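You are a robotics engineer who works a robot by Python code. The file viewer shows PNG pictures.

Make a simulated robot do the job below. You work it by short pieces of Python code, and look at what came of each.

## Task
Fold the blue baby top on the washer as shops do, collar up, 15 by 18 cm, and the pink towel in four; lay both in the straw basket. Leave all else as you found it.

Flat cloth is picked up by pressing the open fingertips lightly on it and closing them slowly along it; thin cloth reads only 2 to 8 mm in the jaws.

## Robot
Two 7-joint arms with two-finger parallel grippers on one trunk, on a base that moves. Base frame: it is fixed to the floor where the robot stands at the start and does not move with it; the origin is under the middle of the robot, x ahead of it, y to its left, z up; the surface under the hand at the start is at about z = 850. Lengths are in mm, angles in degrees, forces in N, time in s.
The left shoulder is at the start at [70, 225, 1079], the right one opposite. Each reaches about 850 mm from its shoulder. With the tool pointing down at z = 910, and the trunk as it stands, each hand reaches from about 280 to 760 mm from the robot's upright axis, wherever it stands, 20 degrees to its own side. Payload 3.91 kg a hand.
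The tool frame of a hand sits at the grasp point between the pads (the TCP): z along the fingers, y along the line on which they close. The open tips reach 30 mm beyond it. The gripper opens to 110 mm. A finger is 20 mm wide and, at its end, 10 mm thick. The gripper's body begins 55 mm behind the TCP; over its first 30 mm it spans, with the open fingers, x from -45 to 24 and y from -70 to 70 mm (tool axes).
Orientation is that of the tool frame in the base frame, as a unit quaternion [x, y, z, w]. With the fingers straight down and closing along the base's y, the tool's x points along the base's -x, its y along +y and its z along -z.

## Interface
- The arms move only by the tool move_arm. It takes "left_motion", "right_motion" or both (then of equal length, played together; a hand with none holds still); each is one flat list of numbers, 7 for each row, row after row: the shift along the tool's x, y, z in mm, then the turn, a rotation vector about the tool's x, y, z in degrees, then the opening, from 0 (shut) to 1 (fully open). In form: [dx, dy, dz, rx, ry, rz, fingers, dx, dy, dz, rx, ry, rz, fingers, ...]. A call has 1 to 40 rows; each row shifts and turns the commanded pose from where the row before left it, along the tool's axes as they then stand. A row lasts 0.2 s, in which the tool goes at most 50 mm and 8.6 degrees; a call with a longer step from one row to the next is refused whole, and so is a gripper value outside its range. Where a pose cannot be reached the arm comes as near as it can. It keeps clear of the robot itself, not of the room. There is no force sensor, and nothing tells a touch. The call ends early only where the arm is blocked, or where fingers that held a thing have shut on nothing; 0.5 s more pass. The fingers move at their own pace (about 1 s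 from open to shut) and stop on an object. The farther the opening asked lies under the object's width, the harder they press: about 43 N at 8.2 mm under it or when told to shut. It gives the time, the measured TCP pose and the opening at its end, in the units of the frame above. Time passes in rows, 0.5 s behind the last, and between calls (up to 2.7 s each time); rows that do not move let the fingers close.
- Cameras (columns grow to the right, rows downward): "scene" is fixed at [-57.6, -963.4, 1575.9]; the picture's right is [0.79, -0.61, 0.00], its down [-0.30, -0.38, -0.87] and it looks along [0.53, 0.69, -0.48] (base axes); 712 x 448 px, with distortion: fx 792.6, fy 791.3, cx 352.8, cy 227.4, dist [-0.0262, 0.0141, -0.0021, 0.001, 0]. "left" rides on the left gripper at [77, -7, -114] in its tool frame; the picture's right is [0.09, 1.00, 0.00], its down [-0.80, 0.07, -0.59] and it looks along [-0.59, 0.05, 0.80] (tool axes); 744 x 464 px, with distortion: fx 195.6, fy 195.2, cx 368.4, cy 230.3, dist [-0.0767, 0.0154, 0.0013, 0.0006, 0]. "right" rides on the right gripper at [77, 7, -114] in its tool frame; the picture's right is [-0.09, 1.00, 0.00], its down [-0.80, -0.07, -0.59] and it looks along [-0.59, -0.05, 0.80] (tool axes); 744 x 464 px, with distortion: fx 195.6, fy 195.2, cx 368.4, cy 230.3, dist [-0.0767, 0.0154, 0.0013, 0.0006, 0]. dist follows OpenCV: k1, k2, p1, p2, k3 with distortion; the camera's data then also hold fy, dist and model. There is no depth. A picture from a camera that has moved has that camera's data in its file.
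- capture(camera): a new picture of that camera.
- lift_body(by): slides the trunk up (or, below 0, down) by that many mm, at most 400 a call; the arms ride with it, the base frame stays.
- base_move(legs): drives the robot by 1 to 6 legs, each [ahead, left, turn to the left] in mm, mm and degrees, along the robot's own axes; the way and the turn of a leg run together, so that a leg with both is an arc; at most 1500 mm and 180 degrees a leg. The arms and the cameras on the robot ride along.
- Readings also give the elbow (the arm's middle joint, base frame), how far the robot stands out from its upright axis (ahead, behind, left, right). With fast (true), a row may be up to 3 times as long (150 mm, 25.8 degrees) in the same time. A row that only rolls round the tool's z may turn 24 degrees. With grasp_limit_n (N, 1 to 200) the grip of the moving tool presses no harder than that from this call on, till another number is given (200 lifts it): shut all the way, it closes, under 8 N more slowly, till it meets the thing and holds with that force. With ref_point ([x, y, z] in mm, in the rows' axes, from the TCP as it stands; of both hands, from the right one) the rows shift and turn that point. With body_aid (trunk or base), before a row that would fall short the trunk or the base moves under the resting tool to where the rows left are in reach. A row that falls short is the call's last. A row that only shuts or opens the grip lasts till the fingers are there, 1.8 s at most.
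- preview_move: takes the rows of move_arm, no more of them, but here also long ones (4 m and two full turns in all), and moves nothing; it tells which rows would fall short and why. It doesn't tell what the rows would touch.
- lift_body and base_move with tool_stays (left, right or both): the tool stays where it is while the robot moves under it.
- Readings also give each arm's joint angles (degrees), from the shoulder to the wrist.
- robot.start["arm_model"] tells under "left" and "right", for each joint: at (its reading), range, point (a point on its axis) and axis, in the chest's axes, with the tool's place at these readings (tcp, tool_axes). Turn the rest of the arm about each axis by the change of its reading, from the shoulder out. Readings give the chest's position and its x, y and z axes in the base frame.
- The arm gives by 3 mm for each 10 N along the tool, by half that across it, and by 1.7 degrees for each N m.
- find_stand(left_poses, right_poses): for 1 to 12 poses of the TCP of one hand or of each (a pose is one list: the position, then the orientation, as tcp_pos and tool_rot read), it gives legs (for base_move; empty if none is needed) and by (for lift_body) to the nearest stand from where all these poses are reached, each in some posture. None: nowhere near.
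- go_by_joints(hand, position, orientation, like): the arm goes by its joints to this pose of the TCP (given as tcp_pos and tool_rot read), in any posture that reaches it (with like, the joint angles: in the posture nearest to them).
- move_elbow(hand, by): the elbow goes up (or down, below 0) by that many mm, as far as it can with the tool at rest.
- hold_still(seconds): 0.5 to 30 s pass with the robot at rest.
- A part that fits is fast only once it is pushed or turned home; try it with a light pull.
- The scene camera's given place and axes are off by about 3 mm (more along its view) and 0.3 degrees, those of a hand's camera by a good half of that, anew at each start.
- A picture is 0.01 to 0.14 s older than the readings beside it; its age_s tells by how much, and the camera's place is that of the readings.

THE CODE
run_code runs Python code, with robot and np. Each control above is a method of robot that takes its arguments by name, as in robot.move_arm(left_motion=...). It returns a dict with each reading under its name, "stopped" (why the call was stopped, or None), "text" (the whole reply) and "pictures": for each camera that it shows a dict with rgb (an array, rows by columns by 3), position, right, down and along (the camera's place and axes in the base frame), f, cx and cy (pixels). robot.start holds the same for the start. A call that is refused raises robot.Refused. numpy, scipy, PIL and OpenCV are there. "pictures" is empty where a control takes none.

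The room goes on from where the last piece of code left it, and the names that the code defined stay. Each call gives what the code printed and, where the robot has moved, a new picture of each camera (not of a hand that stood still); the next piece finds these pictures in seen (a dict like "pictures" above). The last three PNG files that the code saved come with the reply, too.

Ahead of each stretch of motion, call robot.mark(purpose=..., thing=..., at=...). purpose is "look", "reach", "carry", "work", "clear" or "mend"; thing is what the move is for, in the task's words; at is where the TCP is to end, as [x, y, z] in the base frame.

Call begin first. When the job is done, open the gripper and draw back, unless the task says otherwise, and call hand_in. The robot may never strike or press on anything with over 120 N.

Request:
begin()

```text
The code runs in /workdir/runs/start0.
time_s: 0.0
left_tcp_pos: [372.0, 49.4, 1052.0]
left_tool_rot: [0.0, 1.0, 0.0, -0.001]
left_width: 110.2
left_joint angles: [165.0, 15.9, -127.2, 114.4, -47.6, 60.2, -172.3]
left_elbow: [158.0, 292.0, 1358.0]
right_tcp_pos: [404.5, -322.4, 1091.1]
right_tool_rot: [0.001, 1.0, 0.001, -0.001]
right_width: 110.2
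right_joint angles: [-4.7, 145.0, 23.2, 104.8, -83.4, 55.9, 122.9]
right_elbow: [109.0, -391.0, 1327.0]
trunk travel left (down, up): [-574.0, 366.0]
robot x, y, heading: [2.4, 0.3, 0.1]
stands out: [460.0, 260.0, 360.0, 470.0]
chest position: [3.1, -1.1, 1078.4]
chest axes: [[1.0, 0.0, -0.0029], [0.0, 1.0, 0.001], [0.0029, -0.001, 1.0]]
at 0 s; pictures: scene, right, left
```

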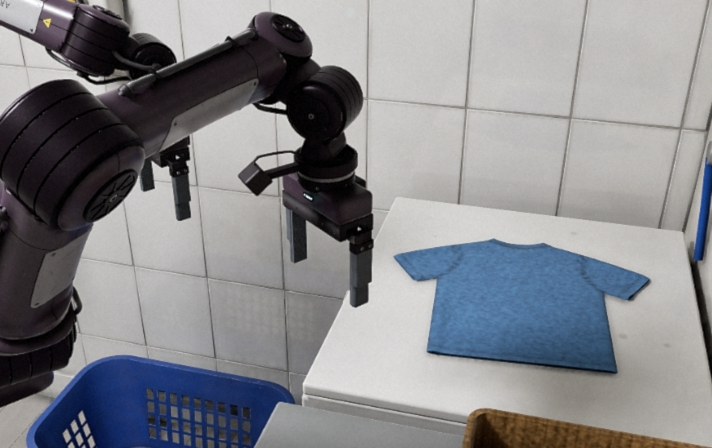

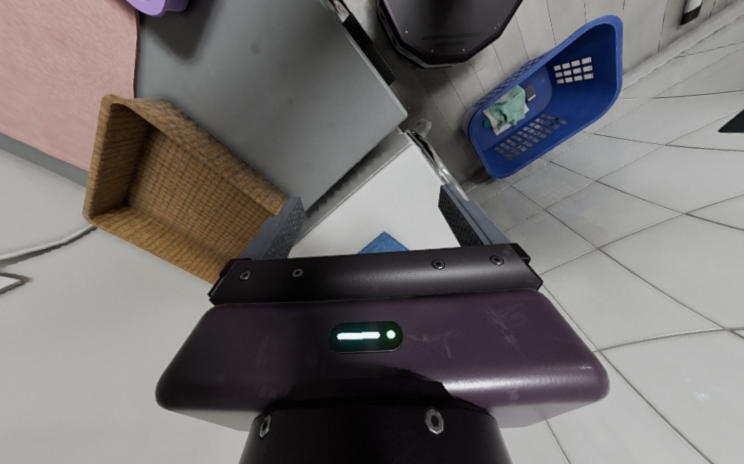

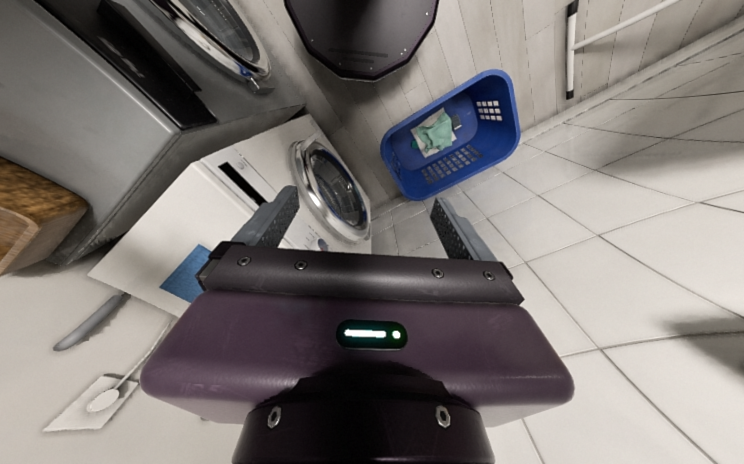

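```python
import numpy as np, cv2, json
from PIL import Image
st=robot.start
print(st.keys())
for k,v in st.items():
    if k not in('pictures',): print(k, v)
for c,p in st['pictures'].items():
    print(c,{k:v for k,v in p.items() if k!='rgb'})
    im=Image.fromarray(p['rgb']); im=im.resize((im.width*2,im.height*2),Image.LANCZOS); im.save(f'{c}0.png')
```

```text
dict_keys(['stopped', 'text', 'time_s', 'left_tcp_pos', 'left_tool_rot', 'left_width', 'left_joint angles', 'left_elbow', 'right_tcp_pos', 'right_tool_rot', 'right_width', 'right_joint angles', 'right_elbow', 'trunk travel left (down, up)', 'robot x, y, heading', 'stands out', 'chest position', 'chest axes', 'pictures', 'arm_model'])
stopped None
text time_s: 0.0
left_tcp_pos: [372.0, 49.4, 1052.0]
left_tool_rot: [0.0, 1.0, 0.0, -0.001]
left_width: 110.2
left_joint angles: [165.0, 15.9, -127.2, 114.4, -47.6, 60.2, -172.3]
left_elbow: [158.0, 292.0, 1358.0]
right_tcp_pos: [404.5, -322.4, 1091.1]
right_tool_rot: [0.001, 1.0, 0.001, -0.001]
right_width: 110.2
right_joint angles: [-4.7, 145.0, 23.2, 104.8, -83.4, 55.9, 122.9]
right_elbow: [109.0, -391.0, 1327.0]
trunk travel left (down, up): [-574.0, 366.0]
robot x, y, heading: [2.4, 0.3, 0.1]
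stands out: [460.0, 260.0, 360.0, 470.0]
chest position: [3.1, -1.1, 1078.4]
chest axes: [[1.0, 0.0, -0.0029], [0.0, 1.0, 0.001], [0.0029, -0.001, 1.0]]
time_s 0.0
left_tcp_pos [372.0, 49.4, 1052.0]
left_tool_rot [0.0, 1.0, 0.0, -0.001]
left_width 110.2
left_joint angles [165.0, 15.9, -127.2, 114.4, -47.6, 60.2, -172.3]
left_elbow [158.0, 292.0, 1358.0]
right_tcp_pos [404.5, -322.4, 1091.1]
right_tool_rot [0.001, 1.0, 0.001, -0.001]
right_width 110.2
right_joint angles [-4.7, 145.0, 23.2, 104.8, -83.4, 55.9, 122.9]
right_elbow [109.0, -391.0, 1327.0]
trunk travel left (down, up) [-574.0, 366.0]
robot x, y, heading [2.4, 0.3, 0.1]
stands out [460.0, 260.0, 360.0, 470.0]
chest position [3.1, -1.1, 1078.4]
chest axes [[1.0, 0.0, -0.0029], [0.0, 1.0, 0.001], [0.0029, -0.001, 1.0]]
arm_model {'left': {'at': [164.96, 15.88, -127.18, 114.38, -47.6, 60.2, -172.25], 'range': [[-66.0, 170.0], [-23.0, 147.0], [-147.0, 147.0], [2.0, 144.0], [-84.0, 84.0], [-115.0, 115.0], [-172.0, 172.0]], 'point': [[66.9, 156.1, 0.2], [66.9, 226.1, 0.2], [89.1, 250.8, 83.8], [153.7, 293.1, 280.1], [300.6, 60.6, 202.8], [365.2, 51.7, 165.8], [365.5, 51.7, 110.8]], 'axis': [[0.0, -1.0, 0.001], [-0.9665, 0.0003, 0.2567], [-0.2469, -0.2746, -0.9293], [0.7276, 0.5809, -0.3649], [-0.4891, 0.0663, -0.8697], [0.1355, 0.9908, -0.0007], [-0.0038, 0.0012, 1.0]], 'slides': [False, False, False, False, False, False, False], 'tcp': [366.0, 51.5, -24.2], 'tool_axes': [[-1.0, 0.0006, -0.0038], [0.0007, 1.0, -0.0012], [0.0038, -0.0012, -1.0]]}, 'right': {'at': [-4.7, 145.02, 23.19, 104.83, -83.35, 55.87, 122.93], 'range': [[-66.0, 170.0], [-23.0, 147.0], [-147.0, 147.0], [2.0, 144.0], [-84.0, 84.0], [-115.0, 115.0], [-172.0, 172.0]], 'point': [[66.9, -153.9, 0.5], [66.9, -223.9, 0.6], [72.7, -275.4, 74.2], [105.0,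 -389.2, 248.9], [363.7, -267.9, 247.7], [397.5, -320.1, 205.8], [397.7, -320.1, 150.8]], 'axis': [[0.0, -1.0, 0.001], [-0.9969, 0.0001, 0.079], [0.0647, -0.5725, 0.8174], [-0.351, 0.7537, 0.5556], [0.3017, -0.4707, 0.8291], [0.8399, 0.5428, 0.0026], [0.0035, -0.0007, -1.0]], 'slides': [False, False, False, False, False, False, False], 'tcp': [398.2, -320.2, 15.8], 'tool_axes': [[-1.0, 0.0011, -0.0035], [0.0011, 1.0, -0.0007], [0.0035, -0.0007, -1.0]]}}
scene {'position': array([ -57.6, -963.4, 1575.9]), 'right': array([ 0.7916, -0.6111,  0.    ]), 'down': array([-0.296 , -0.3834, -0.8748]), 'along': array([ 0.5346,  0.6925, -0.4844]), 'f': 792.6, 'cx': 352.8, 'cy': 227.4, 'fy': 791.3, 'dist': array([-0.0262,  0.0141, -0.0021,  0.001 ,  0.    ]), 'model': 'radial', 'age_s': 0.119}
right {'position': array([ 327.1, -315.7, 1205. ]), 'right': array([8.840e-02, 9.961e-01, 8.000e-04]), 'down': array([ 0.802 , -0.0716,  0.5932]), 'along': array([ 0.5909, -0.0518, -0.8051]), 'f': 195.6, 'cx': 368.4, 'cy': 230.3, 'fy': 195.2, 'dist': array([-0.0767,  0.0154,  0.0013,  0.0006,  0.    ]), 'model': 'radial', 'age_s': 0.052}
left {'position': array([ 295.4,   42.9, 1167.3]), 'right': array([-8.800e-02,  9.961e-01,  3.000e-04]), 'down': array([0.8015, 0.0707, 0.5938]), 'along': array([ 0.5915,  0.0525, -0.8046]), 'f': 195.6, 'cx': 368.4, 'cy': 230.3, 'fy': 195.2, 'dist': array([-0.0767,  0.0154,  0.0013,  0.0006,  0.    ]), 'model': 'radial', 'age_s': 0.026}
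at 0 s; pictures: scene0.png, right0.png, left0.png
```

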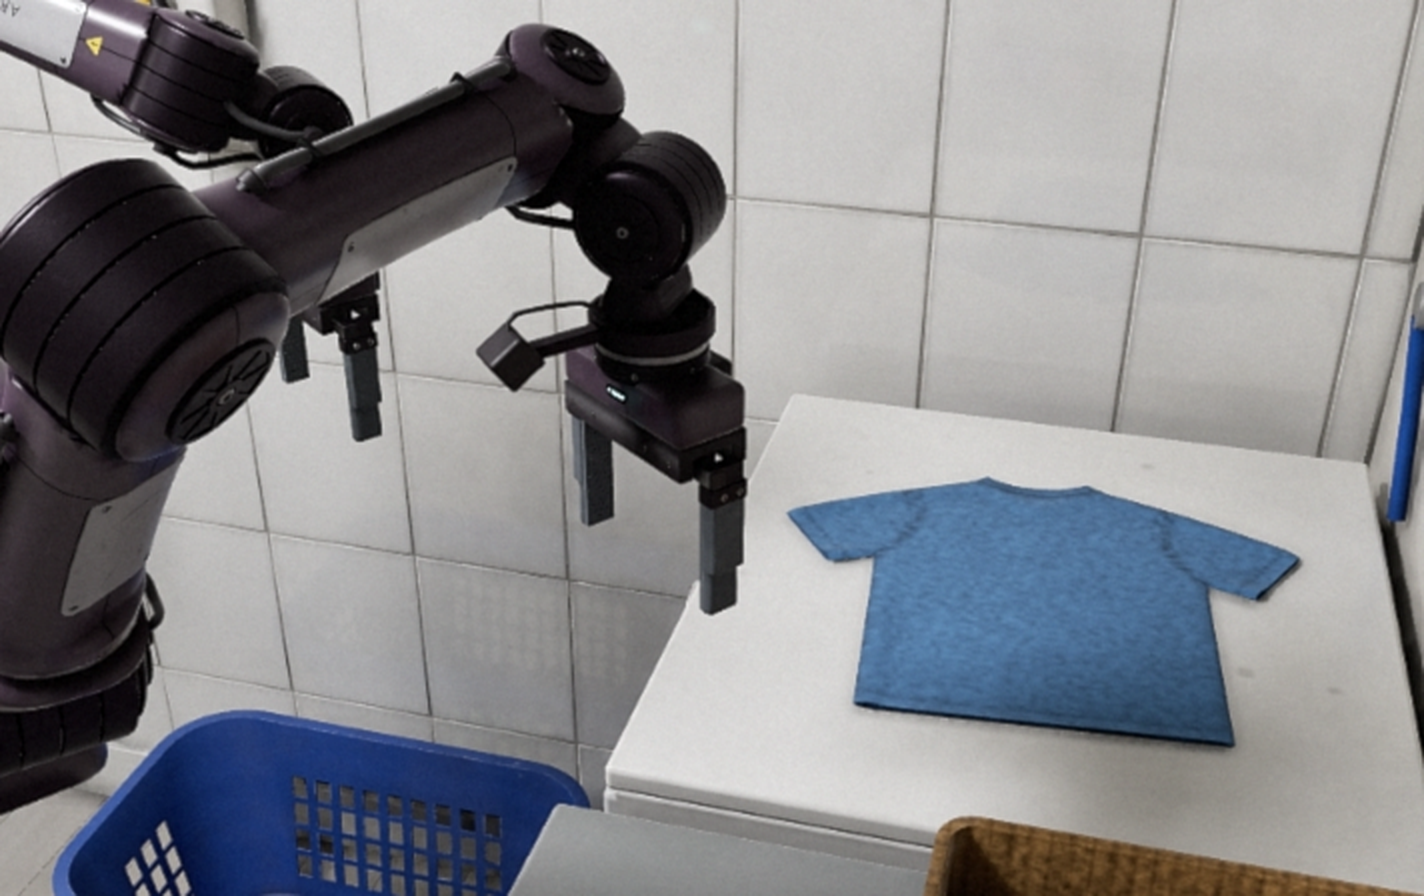

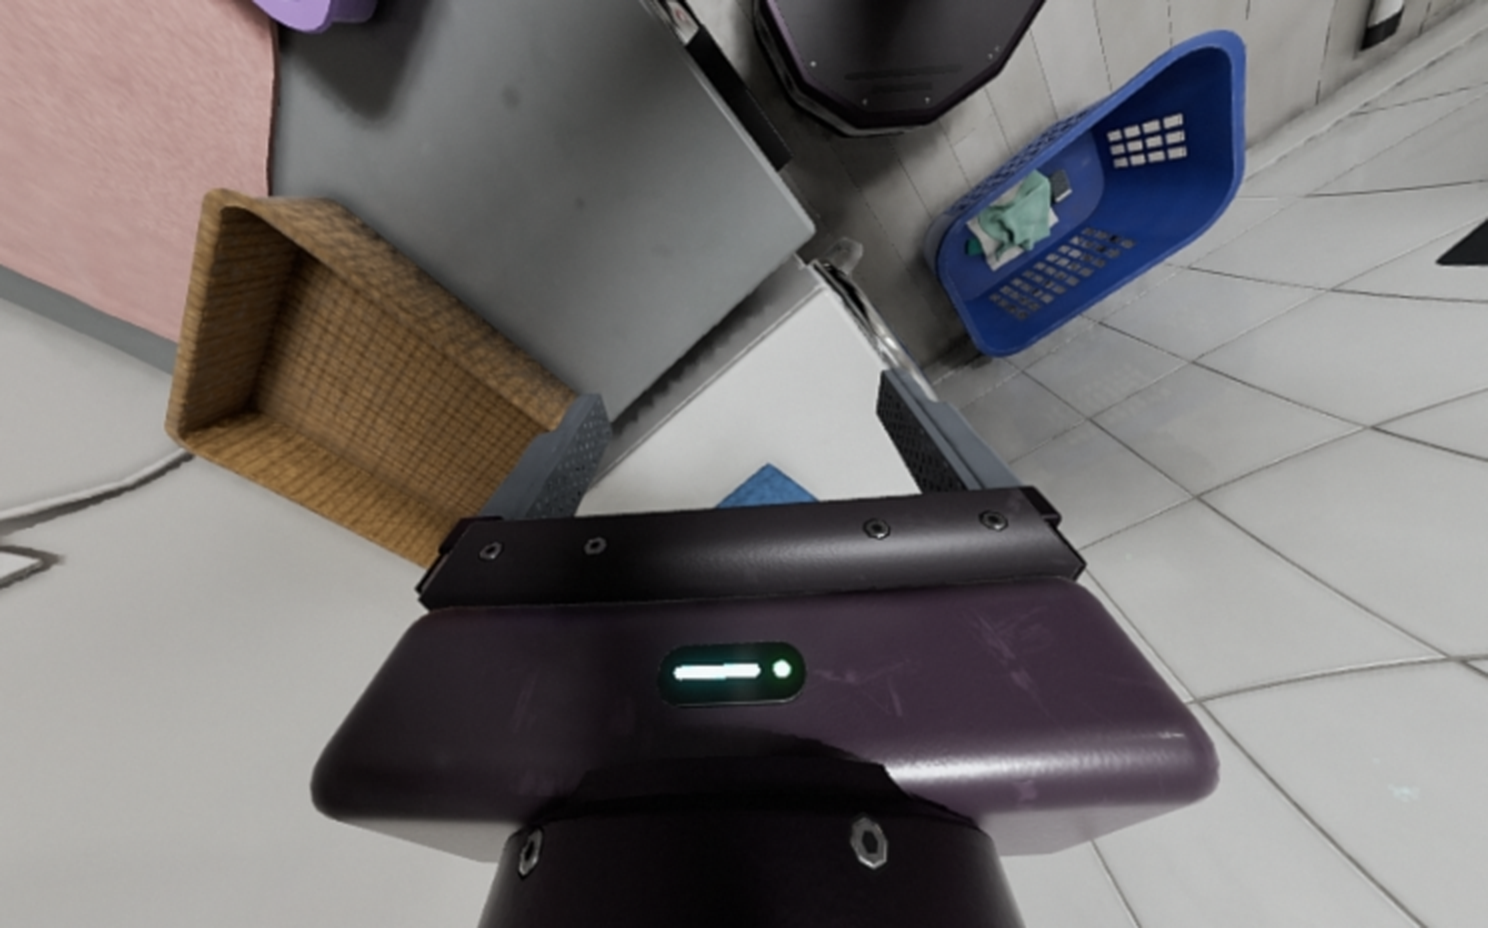

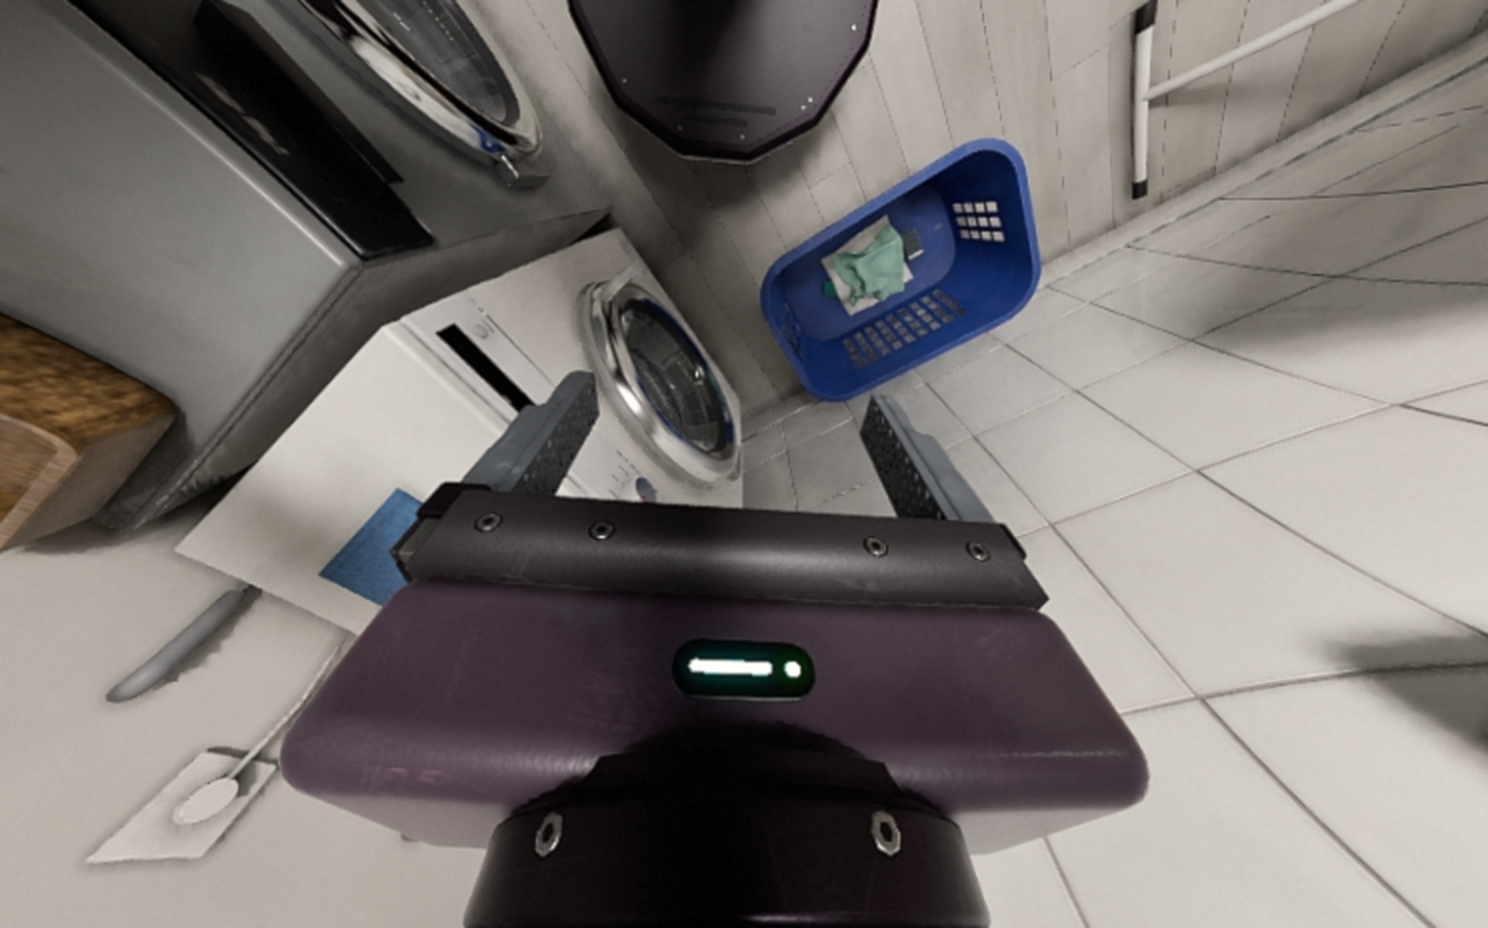

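```python
from scipy.spatial.transform import Rotation as Rot
def Kd(p):
    return np.array([[p['f'],0,p['cx']],[0,p.get('fy',p['f']),p['cy']],[0,0,1.]]), np.array(p.get('dist',np.zeros(5)),float)
def Rc(p): return np.array([p['right'],p['down'],p['along']],float)
def ray(p,uv):
    K,d=Kd(p); uv=np.array(uv,float).reshape(-1,1,2)
    n=cv2.undistortPointsIter(uv,K,d,None,None,(cv2.TERM_CRITERIA_COUNT|cv2.TERM_CRITERIA_EPS,100,1e-9)).reshape(-1,2)
    v=np.c_[n,np.ones(len(n))]@Rc(p)
    return v/np.linalg.norm(v,axis=1)[:,None]
def onz(p,uv,z):
    v=ray(p,uv); o=np.array(p['position'],float)
    t=(z-o[2])/v[:,2]
    return o+v*t[:,None]
def proj(p,P):
    P=np.array(P,float).reshape(-1,3); c=(P-np.array(p['position']))@Rc(p).T
    K,d=Kd(p)
    zz=np.where(c[:,2]>1e-3,c[:,2],np.nan)
    x=c[:,0]/zz;y=c[:,1]/zz;r2=x*x+y*y
    f=1+d[0]*r2+d[1]*r2**2+d[4]*r2**3
    xd=x*f+2*d[2]*x*y+d[3]*(r2+2*x*x); yd=y*f+d[2]*(r2+2*y*y)+2*d[3]*x*y
    return np.c_[K[0,0]*xd+K[0,2],K[1,1]*yd+K[1,2]]
def tri(ps,uvs):
    A=np.zeros((3,3));b=np.zeros(3);L=[]
    for p,uv in zip(ps,uvs):
        v=ray(p,uv)[0];o=np.array(p['position'],float);M=np.eye(3)-np.outer(v,v);A+=M;b+=M@o;L.append((M,o))
    X=np.linalg.solve(A,b)
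    return X,[round(float(np.linalg.norm(M@(X-o))),1) for M,o in L]
P0=st['pictures']
S,Rr,Ll=P0['scene'],P0['right'],P0['left']
# shirt bottom-left corner
print('shirt BL',tri([S,Rr,Ll],[(854/2,703/2),(769/2,463/2),(398/2,488/2)]))
print('shirt BR',tri([S,Ll],[(1235/2,745/2),(319/2,574/2)]))
print('washer front-left',tri([S,Rr,Ll],[(607/2,768/2),(822/2,284/2),(386/2,325/2)]))
print('dryer front-left',tri([S,Rr,Ll],[(557/2,806/2),(815/2,231/2),(358/2,262/2)]))
for n,uv in dict(BL=(854,703),BR=(1235,745),slL1=(788,513),slL2=(830,561),armL=(874,556),colL=(986,478),colR=(1090,487),slR1=(1301,557),slR2=(1259,600),armR=(1209,588),wFL=(607,768),wFar=(795,395),wFar2=(1366,463)).items():
    print(n,onz(S,np.array(uv)/2-0.25,850).round(0))
```

```text
shirt BL (array([ 588.84208333, -302.19580065,  860.02064618]), [0.7, 1.8, 1.2])
shirt BR (array([ 770.19228676, -499.88425466,  857.47124273]), [0.9, 0.9])
washer front-left (array([ 409.4468607 , -246.05541958,  851.40158373]), [2.8, 4.7, 2.9])
dryer front-left (array([ 364.3185469 , -252.56445356,  846.47992593]), [2.2, 2.6, 2.0])
BL [[ 599. -292.  850.]]
BR [[ 780. -494.  850.]]
slL1 [[736. -54. 850.]]
slL2 [[ 714. -136.  850.]]
armL [[ 748. -153.  850.]]
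colL [[ 921. -118.  850.]]
colR [[ 984. -187.  850.]]
slR1 [[1034. -376.  850.]]
slR2 [[ 950. -393.  850.]]
armR [[ 933. -357.  850.]]
wFL [[ 413. -241.  850.]]
wFar [[892. 119. 850.]]
wFar2 [[1224. -317.  850.]]
at 0 s; pictures: none, as the robot has not moved
```

```python
def ortho(p,z,c,ang,w,h,s=1.0,grid=50,interp=cv2.INTER_CUBIC):
    # view with 'up' = direction ang (deg, base), centre c; w,h in mm; s px/mm
    a=np.radians(ang); up=np.array([np.cos(a),np.sin(a)]); rt=np.array([np.sin(a),-np.cos(a)])
    W,H=int(w*s),int(h*s)
    U,V=np.meshgrid((np.arange(W)-W/2)/s,-(np.arange(H)-H/2)/s)
    XY=np.array(c)[None,None,:2]+U[...,None]*rt+V[...,None]*up
    P=np.concatenate([XY,np.full((H,W,1),z)],2).reshape(-1,3)
    uv=proj(p,P)
    cc=(P-np.array(p['position']))@Rc(p).T
    bad=(cc[:,2]<=0)|(np.hypot(cc[:,0],cc[:,1])>3.2*np.abs(cc[:,2]))
    uv[bad]=-100; uv=np.nan_to_num(uv,nan=-100)
    img=cv2.remap(np.ascontiguousarray(p['rgb']),uv[:,0].reshape(H,W).astype('f4'),uv[:,1].reshape(H,W).astype('f4'),interp)
    if grid:
        ov=img.copy()
        for g in np.arange(-(w//2//grid)*grid,w/2,grid):
            x=int(round(W/2+g*s)); cv2.line(ov,(x,0),(x,H),(255,255,0),1); cv2.putText(img,str(int(g)),(x+2,12),0,0.4,(255,0,0),1);cv2.putText(ov,str(int(g)),(x+2,12),0,0.4,(255,0,0),1)
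        for g in np.arange(-(h//2//grid)*grid,h/2,grid):
            y=int(round(H/2-g*s)); cv2.line(ov,(0,y),(W,y),(255,255,0),1); cv2.putText(img,str(int(g)),(2,y-2),0,0.4,(255,0,0),1);cv2.putText(ov,str(int(g)),(2,y-2),0,0.4,(255,0,0),1)
        img=cv2.addWeighted(img,0.7,ov,0.3,0)
    return img
def save(img,n): Image.fromarray(img).save(n)
save(ortho(S,855,(0,0),0,2000,2600,0.45,200),'a.png')
save(ortho(Rr,850,(0,0),0,2600,2600,0.45,200),'b.png')
save(ortho(Ll,850,(0,0),0,2600,2600,0.45,200),'c.png')
```

```text
at 0 s; pictures: a.png, b.png, c.png
```

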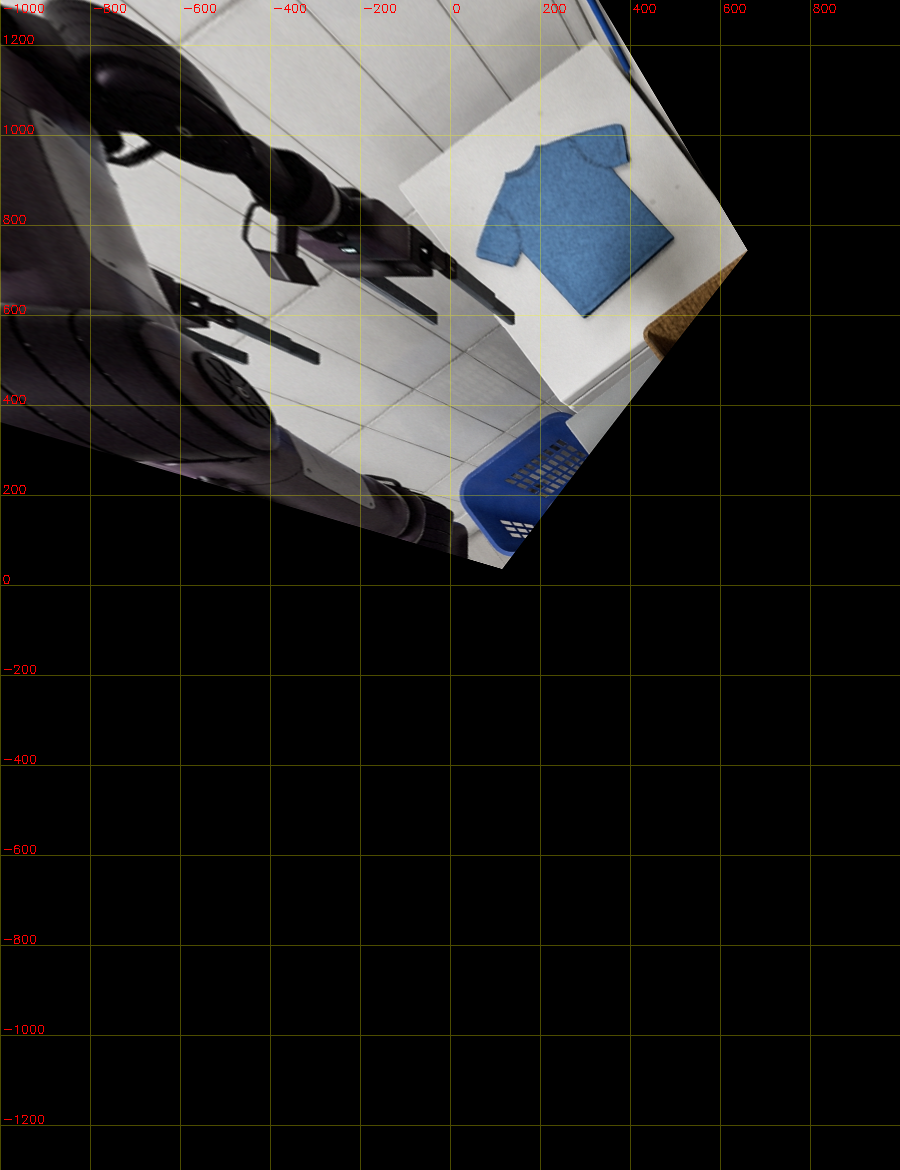

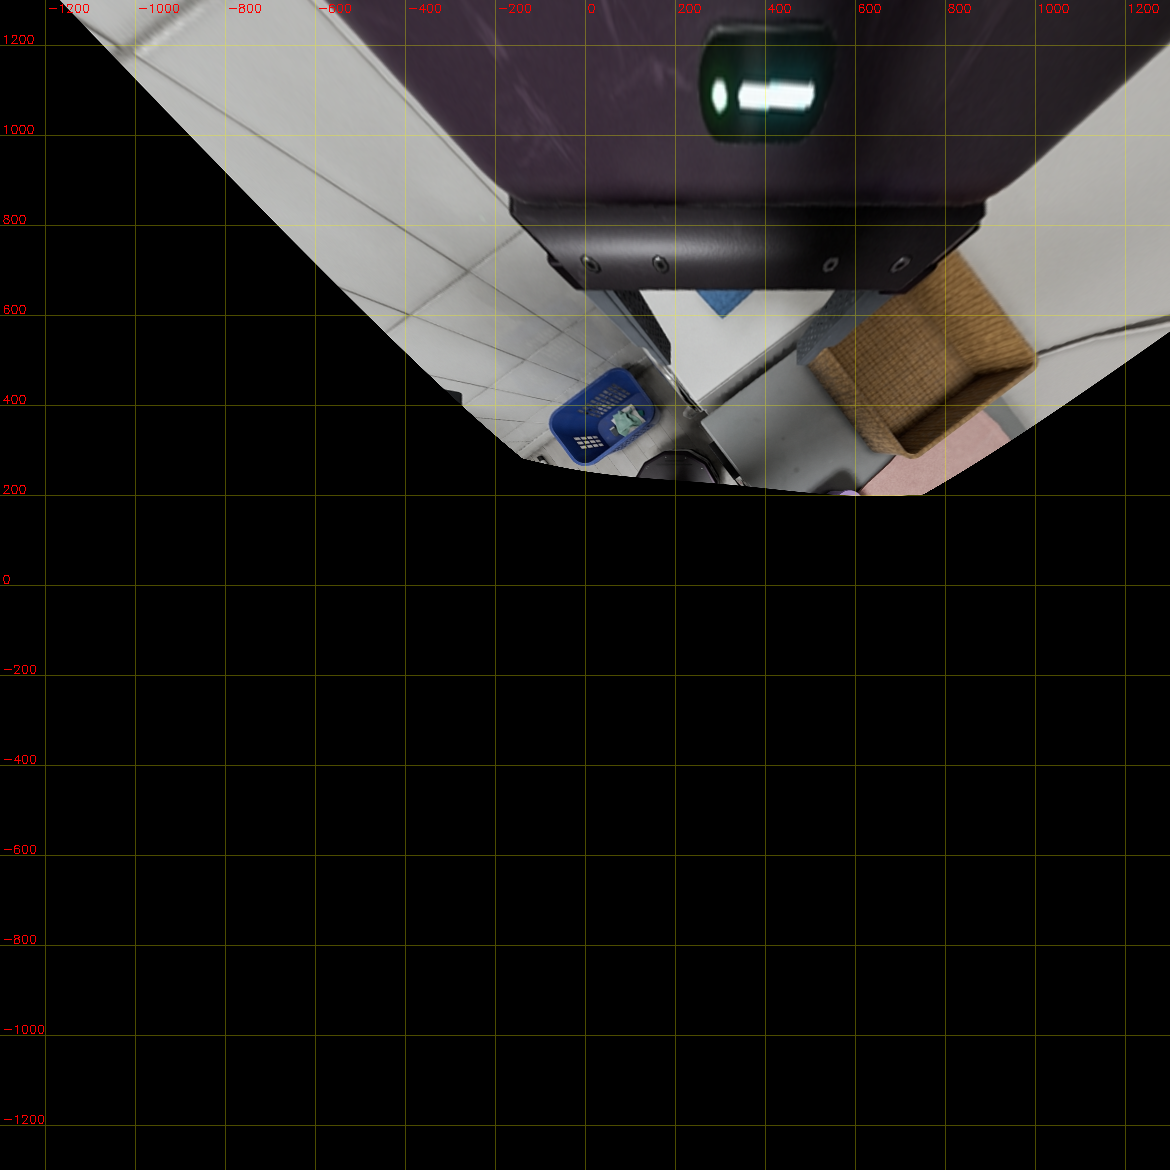

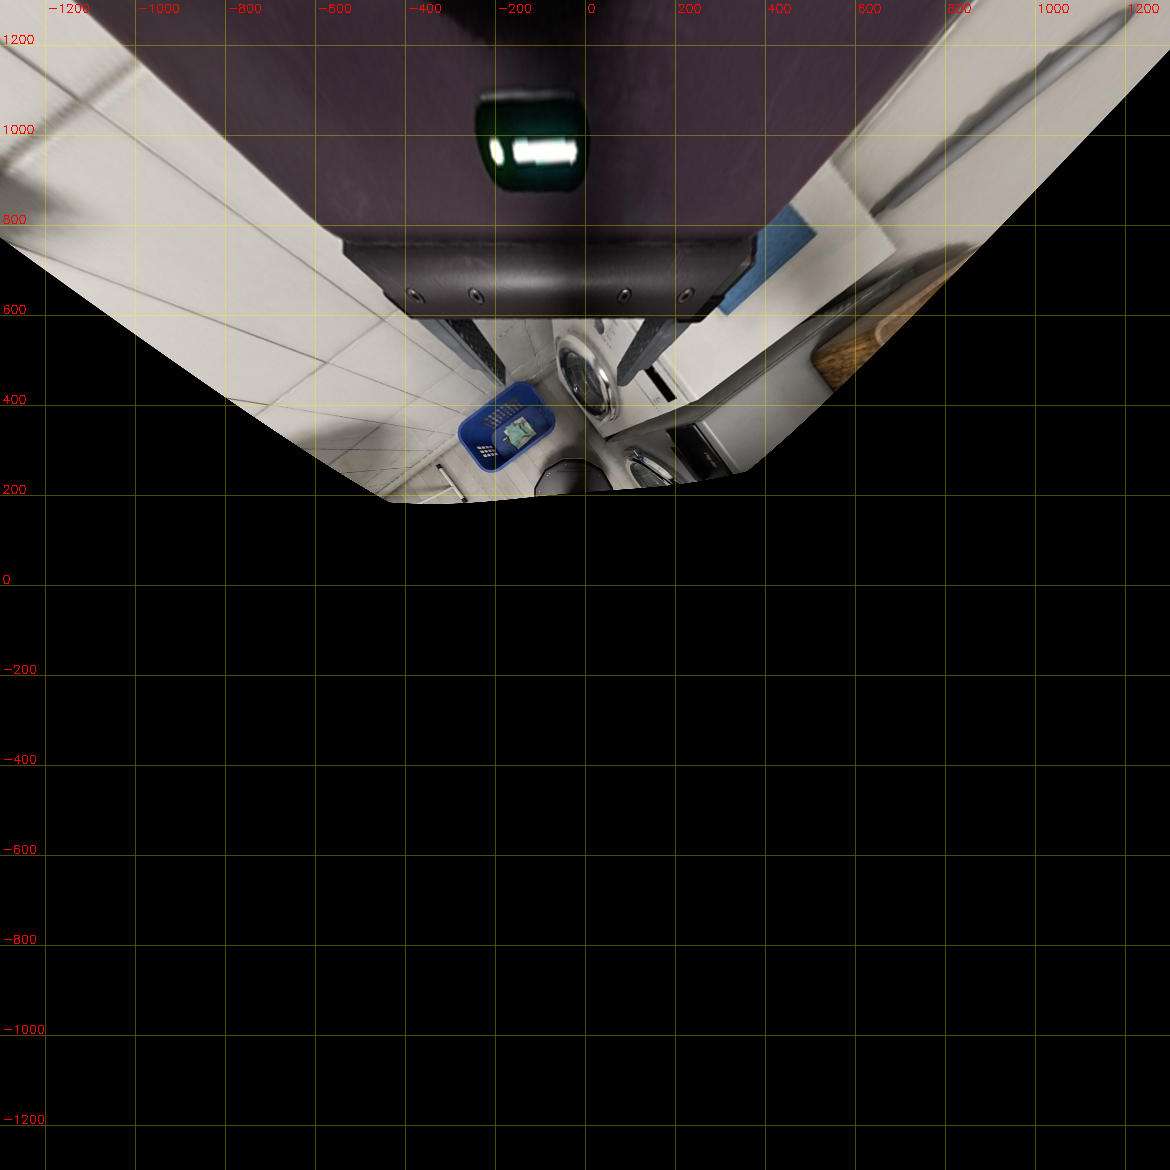

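```python
ANG=-53.1
eA=np.array([np.cos(np.radians(ANG)),np.sin(np.radians(ANG)),0]); eB=np.array([-eA[1],eA[0],0]); eZ=np.array([0,0,1.])
W0=np.array([411,-244,0.])
RM=np.array([eA,eB,eZ]).T   # room->base
def toR(P): return (np.array(P,float)-W0)@RM
def toB(Q): return np.array(Q,float)@RM.T+W0
def orthoR(p,z,A0,A1,B0,B1,s=1.0,grid=50,interp=cv2.INTER_CUBIC):
    W,H=int((B1-B0)*s),int((A1-A0)*s)
    Bm,Am=np.meshgrid(B1-np.arange(W)/s,A1-np.arange(H)/s)
    P=toB(np.stack([Am,Bm,np.full_like(Am,z)],2).reshape(-1,3))
    uv=proj(p,P); cc=(P-np.array(p['position']))@Rc(p).T
    bad=(cc[:,2]<=0)|(np.hypot(cc[:,0],cc[:,1])>3.2*np.abs(cc[:,2]))
    uv[bad]=-100; uv=np.nan_to_num(uv,nan=-100)
    img=cv2.remap(np.ascontiguousarray(p['rgb']),uv[:,0].reshape(H,W).astype('f4'),uv[:,1].reshape(H,W).astype('f4'),interp)
    if grid:
        ov=img.copy()
        Bs=np.arange(np.ceil(B0/grid)*grid,B1,grid);As=np.arange(np.ceil(A0/grid)*grid,A1,grid)
        for g in Bs: x=int(round((B1-g)*s)); cv2.line(ov,(x,0),(x,H),(255,255,0),1)
        for g in As: y=int(round((A1-g)*s)); cv2.line(ov,(0,y),(W,y),(255,255,0),1)
        img=cv2.addWeighted(img,0.7,ov,0.3,0)
        for g in Bs: x=int(round((B1-g)*s)); cv2.putText(img,'B%d'%g,(x+2,12),0,0.4,(255,0,0),1)
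        for g in As: y=int(round((A1-g)*s)); cv2.putText(img,'A%d'%g,(2,y-2),0,0.4,(255,0,0),1)
    return img
print('robot',toR([2.4,0.3,0]))
# blue basket rim corners
for n,a,b in [('near wall/washer',(1000,354),(828,400)),('far wall',(1243,190),(1038,280)),('far room',(1232,33),(1003,142)),('near room',(936,255),(763,290))]:
    X,e=tri([Rr,Ll],[np.array(a)/2,np.array(b)/2]); print(n,toR(X).round(0),e)
# wall foot
for uv in [(1040,290),(1200,205),(1480,50),(745,440)]: print('wallfoot',toR(onz(Ll,np.array(uv)/2,0)).round(0))
for uv in [(1140,195),(1145,5)]: print('rack',toR(onz(Ll,np.array(uv)/2,10)).round(0))
save(orthoR(S,855,-50,620,-50,680,1.6),'a.png')
save(np.hstack([orthoR(Ll,0,-1300,300,-700,800,0.5,100),orthoR(Ll,300,-1300,300,-700,800,0.5,100)]),'b.png')
im=Image.fromarray(S['rgb'][225:290,470:570]).resize((1200,780),Image.BICUBIC); im.save('c.png')
```

```text
robot [-440.69466614 -180.06849041    0.        ]
near wall/washer [-253.  588.  289.] [2.4, 2.4]
far wall [-754.  545.  319.] [2.4, 2.4]
far room [-731.  262.  330.] [0.9, 0.9]
near room [-241.  283.  252.] [0.6, 0.6]
wallfoot [[-927.  750.    0.]]
wallfoot [[-1343.   739.     0.]]
wallfoot [[-1735.   717.     0.]]
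wallfoot [[ 82. 749.   0.]]
rack [[-1193.   625.    10.]]
rack [[-1191.   248.    10.]]
at 0 s; pictures: a.png, b.png, c.png
```

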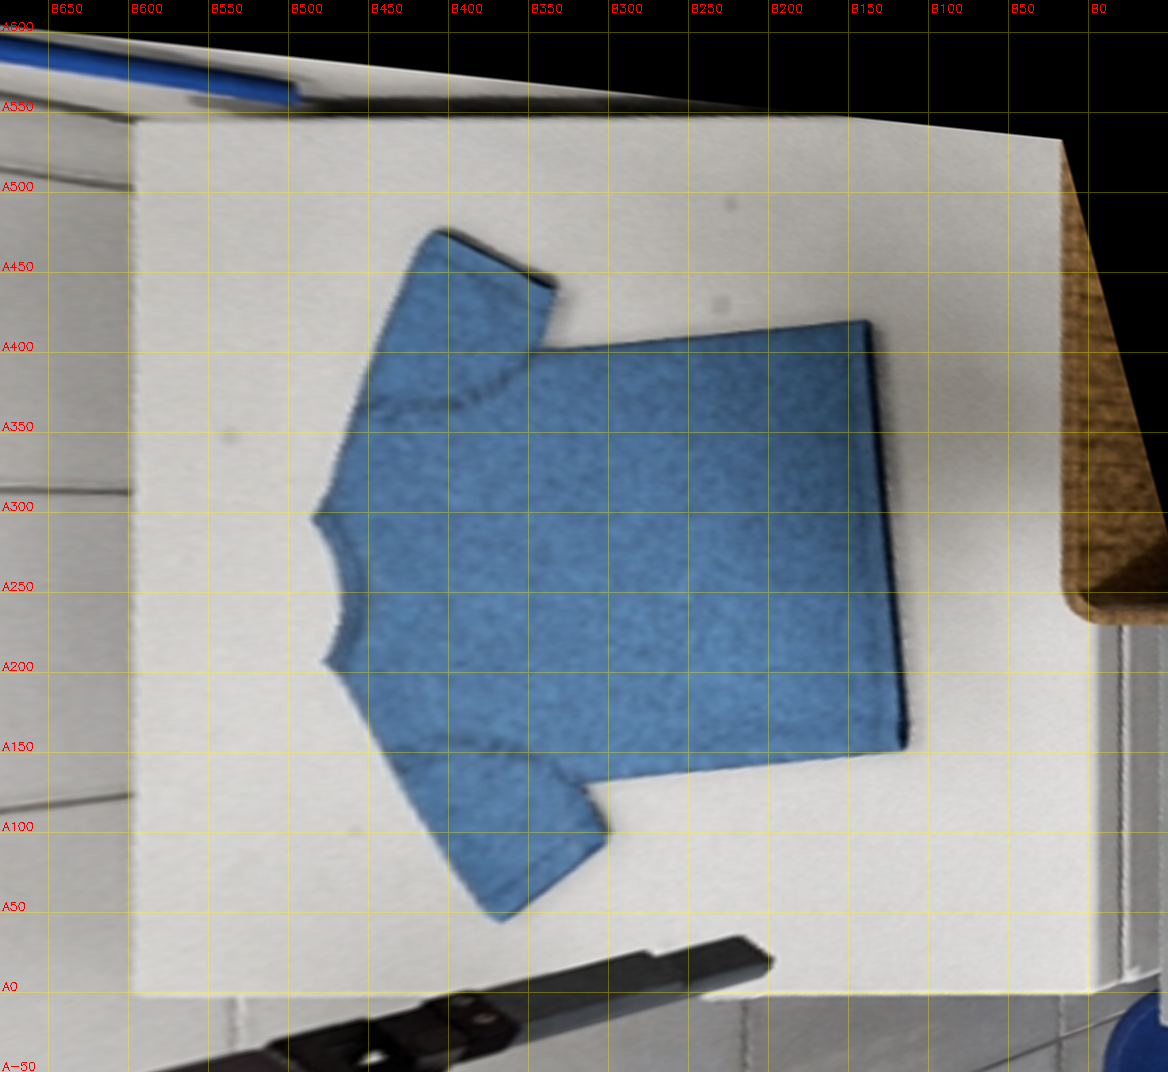

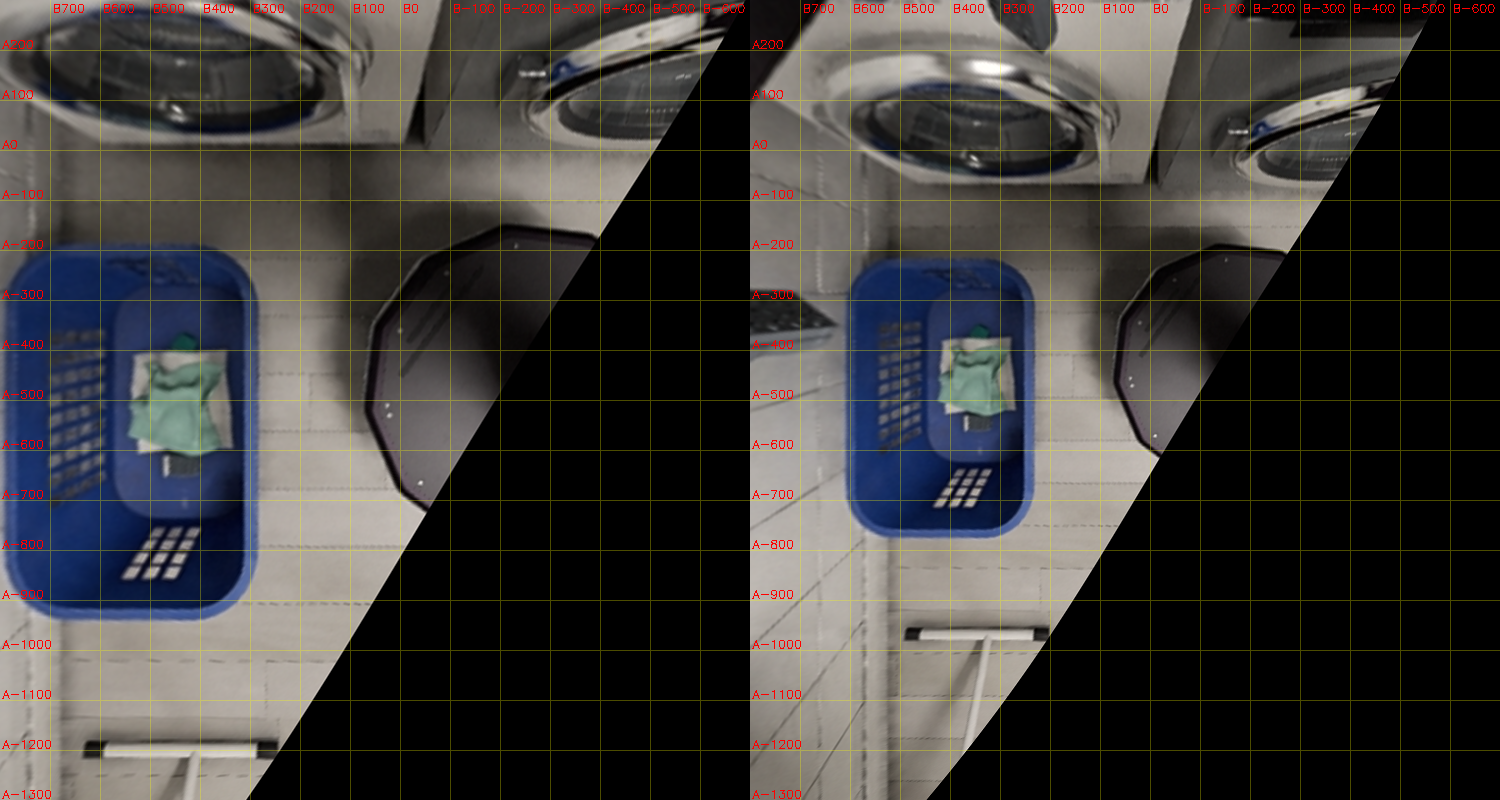

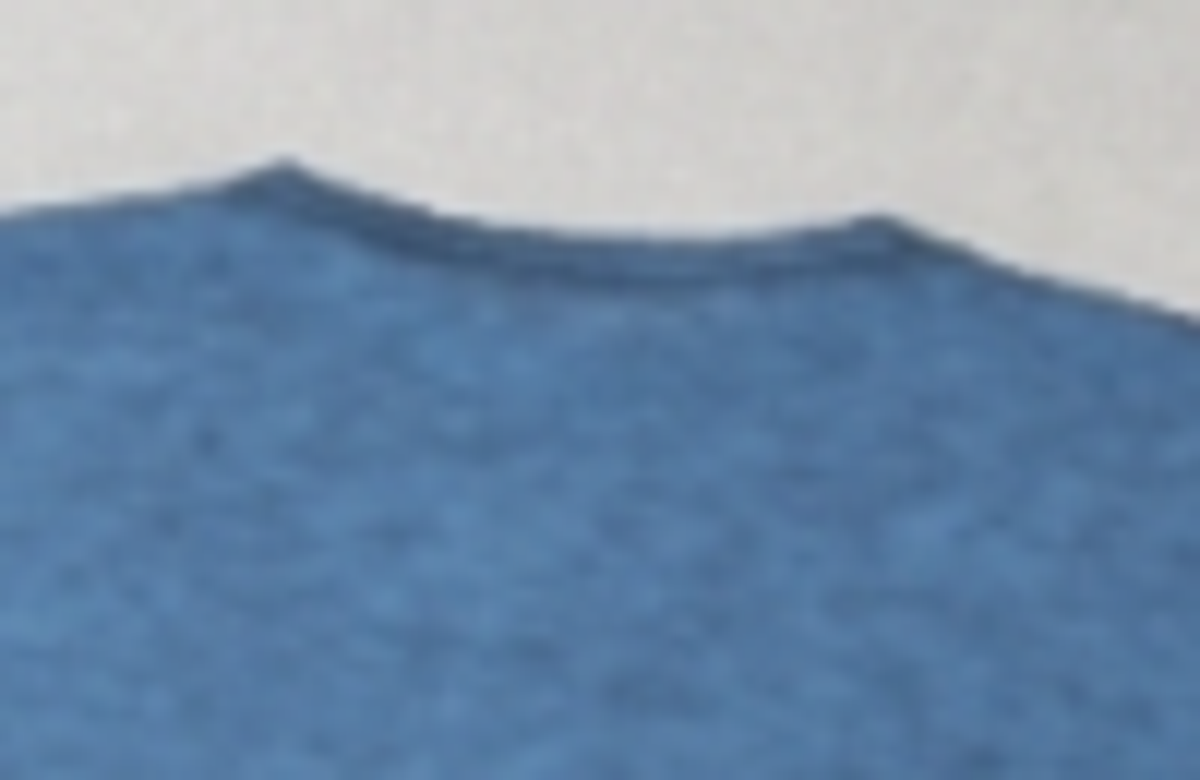

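```python
from scipy.optimize import least_squares
AM=st['arm_model']
def rod(a,t):
    K=np.array([[0,-a[2],a[1]],[a[2],0,-a[0]],[-a[1],a[0],0]]); return np.eye(3)+np.sin(t)*K+(1-np.cos(t))*K@K
AX={h:[np.array(a)/np.linalg.norm(a) for a in AM[h]['axis']] for h in('left','right')}
def fk(h,q,full=False):
    m=AM[h]; R=np.eye(3); t=np.zeros(3); pts=[]; axs=[]
    for i in range(7):
        a=AX[h][i]; p=np.array(m['point'][i])
        pts.append(R@p+t); axs.append(R@a)
        Ri=rod(a,np.radians(q[i]-m['at'][i])); ti=p-Ri@p
        t=R@ti+t; R=R@Ri
    P=R@np.array(m['tcp'])+t; T=R@np.array(m['tool_axes']).T
    return (P,T,np.array(pts),np.array(axs)) if full else (P,T)
def chest(A,B,th,z=1078.4):
    # chest frame in room coords
    return np.array([A,B,z]),Rot.from_euler('z',th,degrees=True).as_matrix()
def ik(h,P,T,q0,it=60,mid=0.0):
    lo,hi=np.array(AM[h]['range']).T; q=np.clip(np.array(q0,float),lo,hi)
    for k in range(it):
        p,t,pts,axs=fk(h,q,True)
        e=np.r_[(P-p)/200,Rot.from_matrix(T@t.T).as_rotvec()]
        J=np.vstack([np.cross(axs,p-pts).T/200,axs.T])
        free=np.ones(7,bool)
        for _ in range(3):
            Jf=J*free; Ji=Jf.T@np.linalg.inv(Jf@Jf.T+1e-3*np.eye(6))
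            dq=Ji@e
            if mid and k<it-12:
                u=(q-(lo+hi)/2)/((hi-lo)/2); dq+=(np.eye(7)-Ji@Jf)@(-mid*u**5*free)
            hit=((q<=lo+1e-6)&(dq<0))|((q>=hi-1e-6)&(dq>0))
            if not (hit&free).any(): break
            free&=~hit
        n=np.abs(dq).max()
        if n>0.3: dq*=0.3/n
        q=np.clip(q+np.degrees(dq),lo,hi)
        if n<1e-4: break
    p,t=fk(h,q)
    return q,np.linalg.norm(P-p),np.degrees(np.linalg.norm(Rot.from_matrix(T@t.T).as_rotvec()))
def margin(h,q):
    lo,hi=np.array(AM[h]['range']).T; return float(np.minimum(q-lo,hi-q).min())
print(fk('left',st['left_joint angles']))
for h in ('left','right'): print(h,np.round(fk(h,np.zeros(7),True)[2]),np.round(fk(h,np.zeros(7),True)[3],2))
def crop(p,x0,y0,x1,y1,k):
    return np.array(Image.fromarray(p['rgb'][y0:y1,x0:x1]).resize(((x1-x0)*k,(y1-y0)*k),Image.BICUBIC))
save(crop(Rr,60,0,340,300,4),'a.png')
save(np.vstack([crop(Rr,360,0,540,90,7),crop(Ll,270,0,450,90,7)]),'b.png')
X,e=tri([S,Ll],[(950/2,822/2),(72/2,450/2)]);print('rim',toR(X),e)
for z in (950,970,990): print(z,toR(onz(Rr,[(207/2,190/2),(165/2,432/2)],z)).round(0),toR(onz(S,[(950/2,820/2)],z)).round(0))
print(toR(onz(Rr,[(300/2,255/2),(255/2,412/2),(178,5),(137,20),(135,95),(0,132),(88,170)],853)).round(0))
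```

```text
(array([365.99446173,  51.66813227, -24.08047788]), array([[-0.99999788,  0.00128587,  0.00419965],
       [ 0.00118541,  0.99999943, -0.00119621],
       [-0.00420034, -0.00119347, -0.99999841]]))
left [[  67.  156.    0.]
 [  67.  226.    0.]
 [  67.  226.  -90.]
 [  88.  226. -300.]
 [  69.  226. -585.]
 [  69.  226. -660.]
 [  69.  225. -715.]] [[ 0. -1.  0.]
 [ 1.  0.  0.]
 [-0.  0.  1.]
 [ 0. -1.  0.]
 [ 1.  0.  0.]
 [ 0. -1.  0.]
 [-0.  0.  1.]]
right [[  67. -154.    0.]
 [  67. -224.    1.]
 [  67. -224.  -89.]
 [  88. -224. -299.]
 [  69. -224. -584.]
 [  69. -224. -659.]
 [  69. -225. -714.]] [[ 0. -1.  0.]
 [-1.  0. -0.]
 [ 0. -0. -1.]
 [-0. -1.  0.]
 [-1.  0. -0.]
 [-0. -1.  0.]
 [ 0. -0. -1.]]
rim [244.50746206 -67.50854927 924.85752016] [3.8, 3.8]
950 [[ 228. -317.  950.]
 [ 470. -317.  950.]] [[245. -99. 950.]]
970 [[ 211. -301.  970.]
 [ 434. -300.  970.]] [[ 246. -122.  970.]]
990 [[ 194. -284.  990.]
 [ 397. -284.  990.]] [[ 248. -145.  990.]]
[[ 312. -333.  853.]
 [ 533. -328.  853.]
 [ 121. -346.  853.]
 [ 176. -377.  853.]
 [ 276. -363.  853.]
 [ 503. -489.  853.]
 [ 491. -399.  853.]]
at 0 s; pictures: a.png, b.png
```

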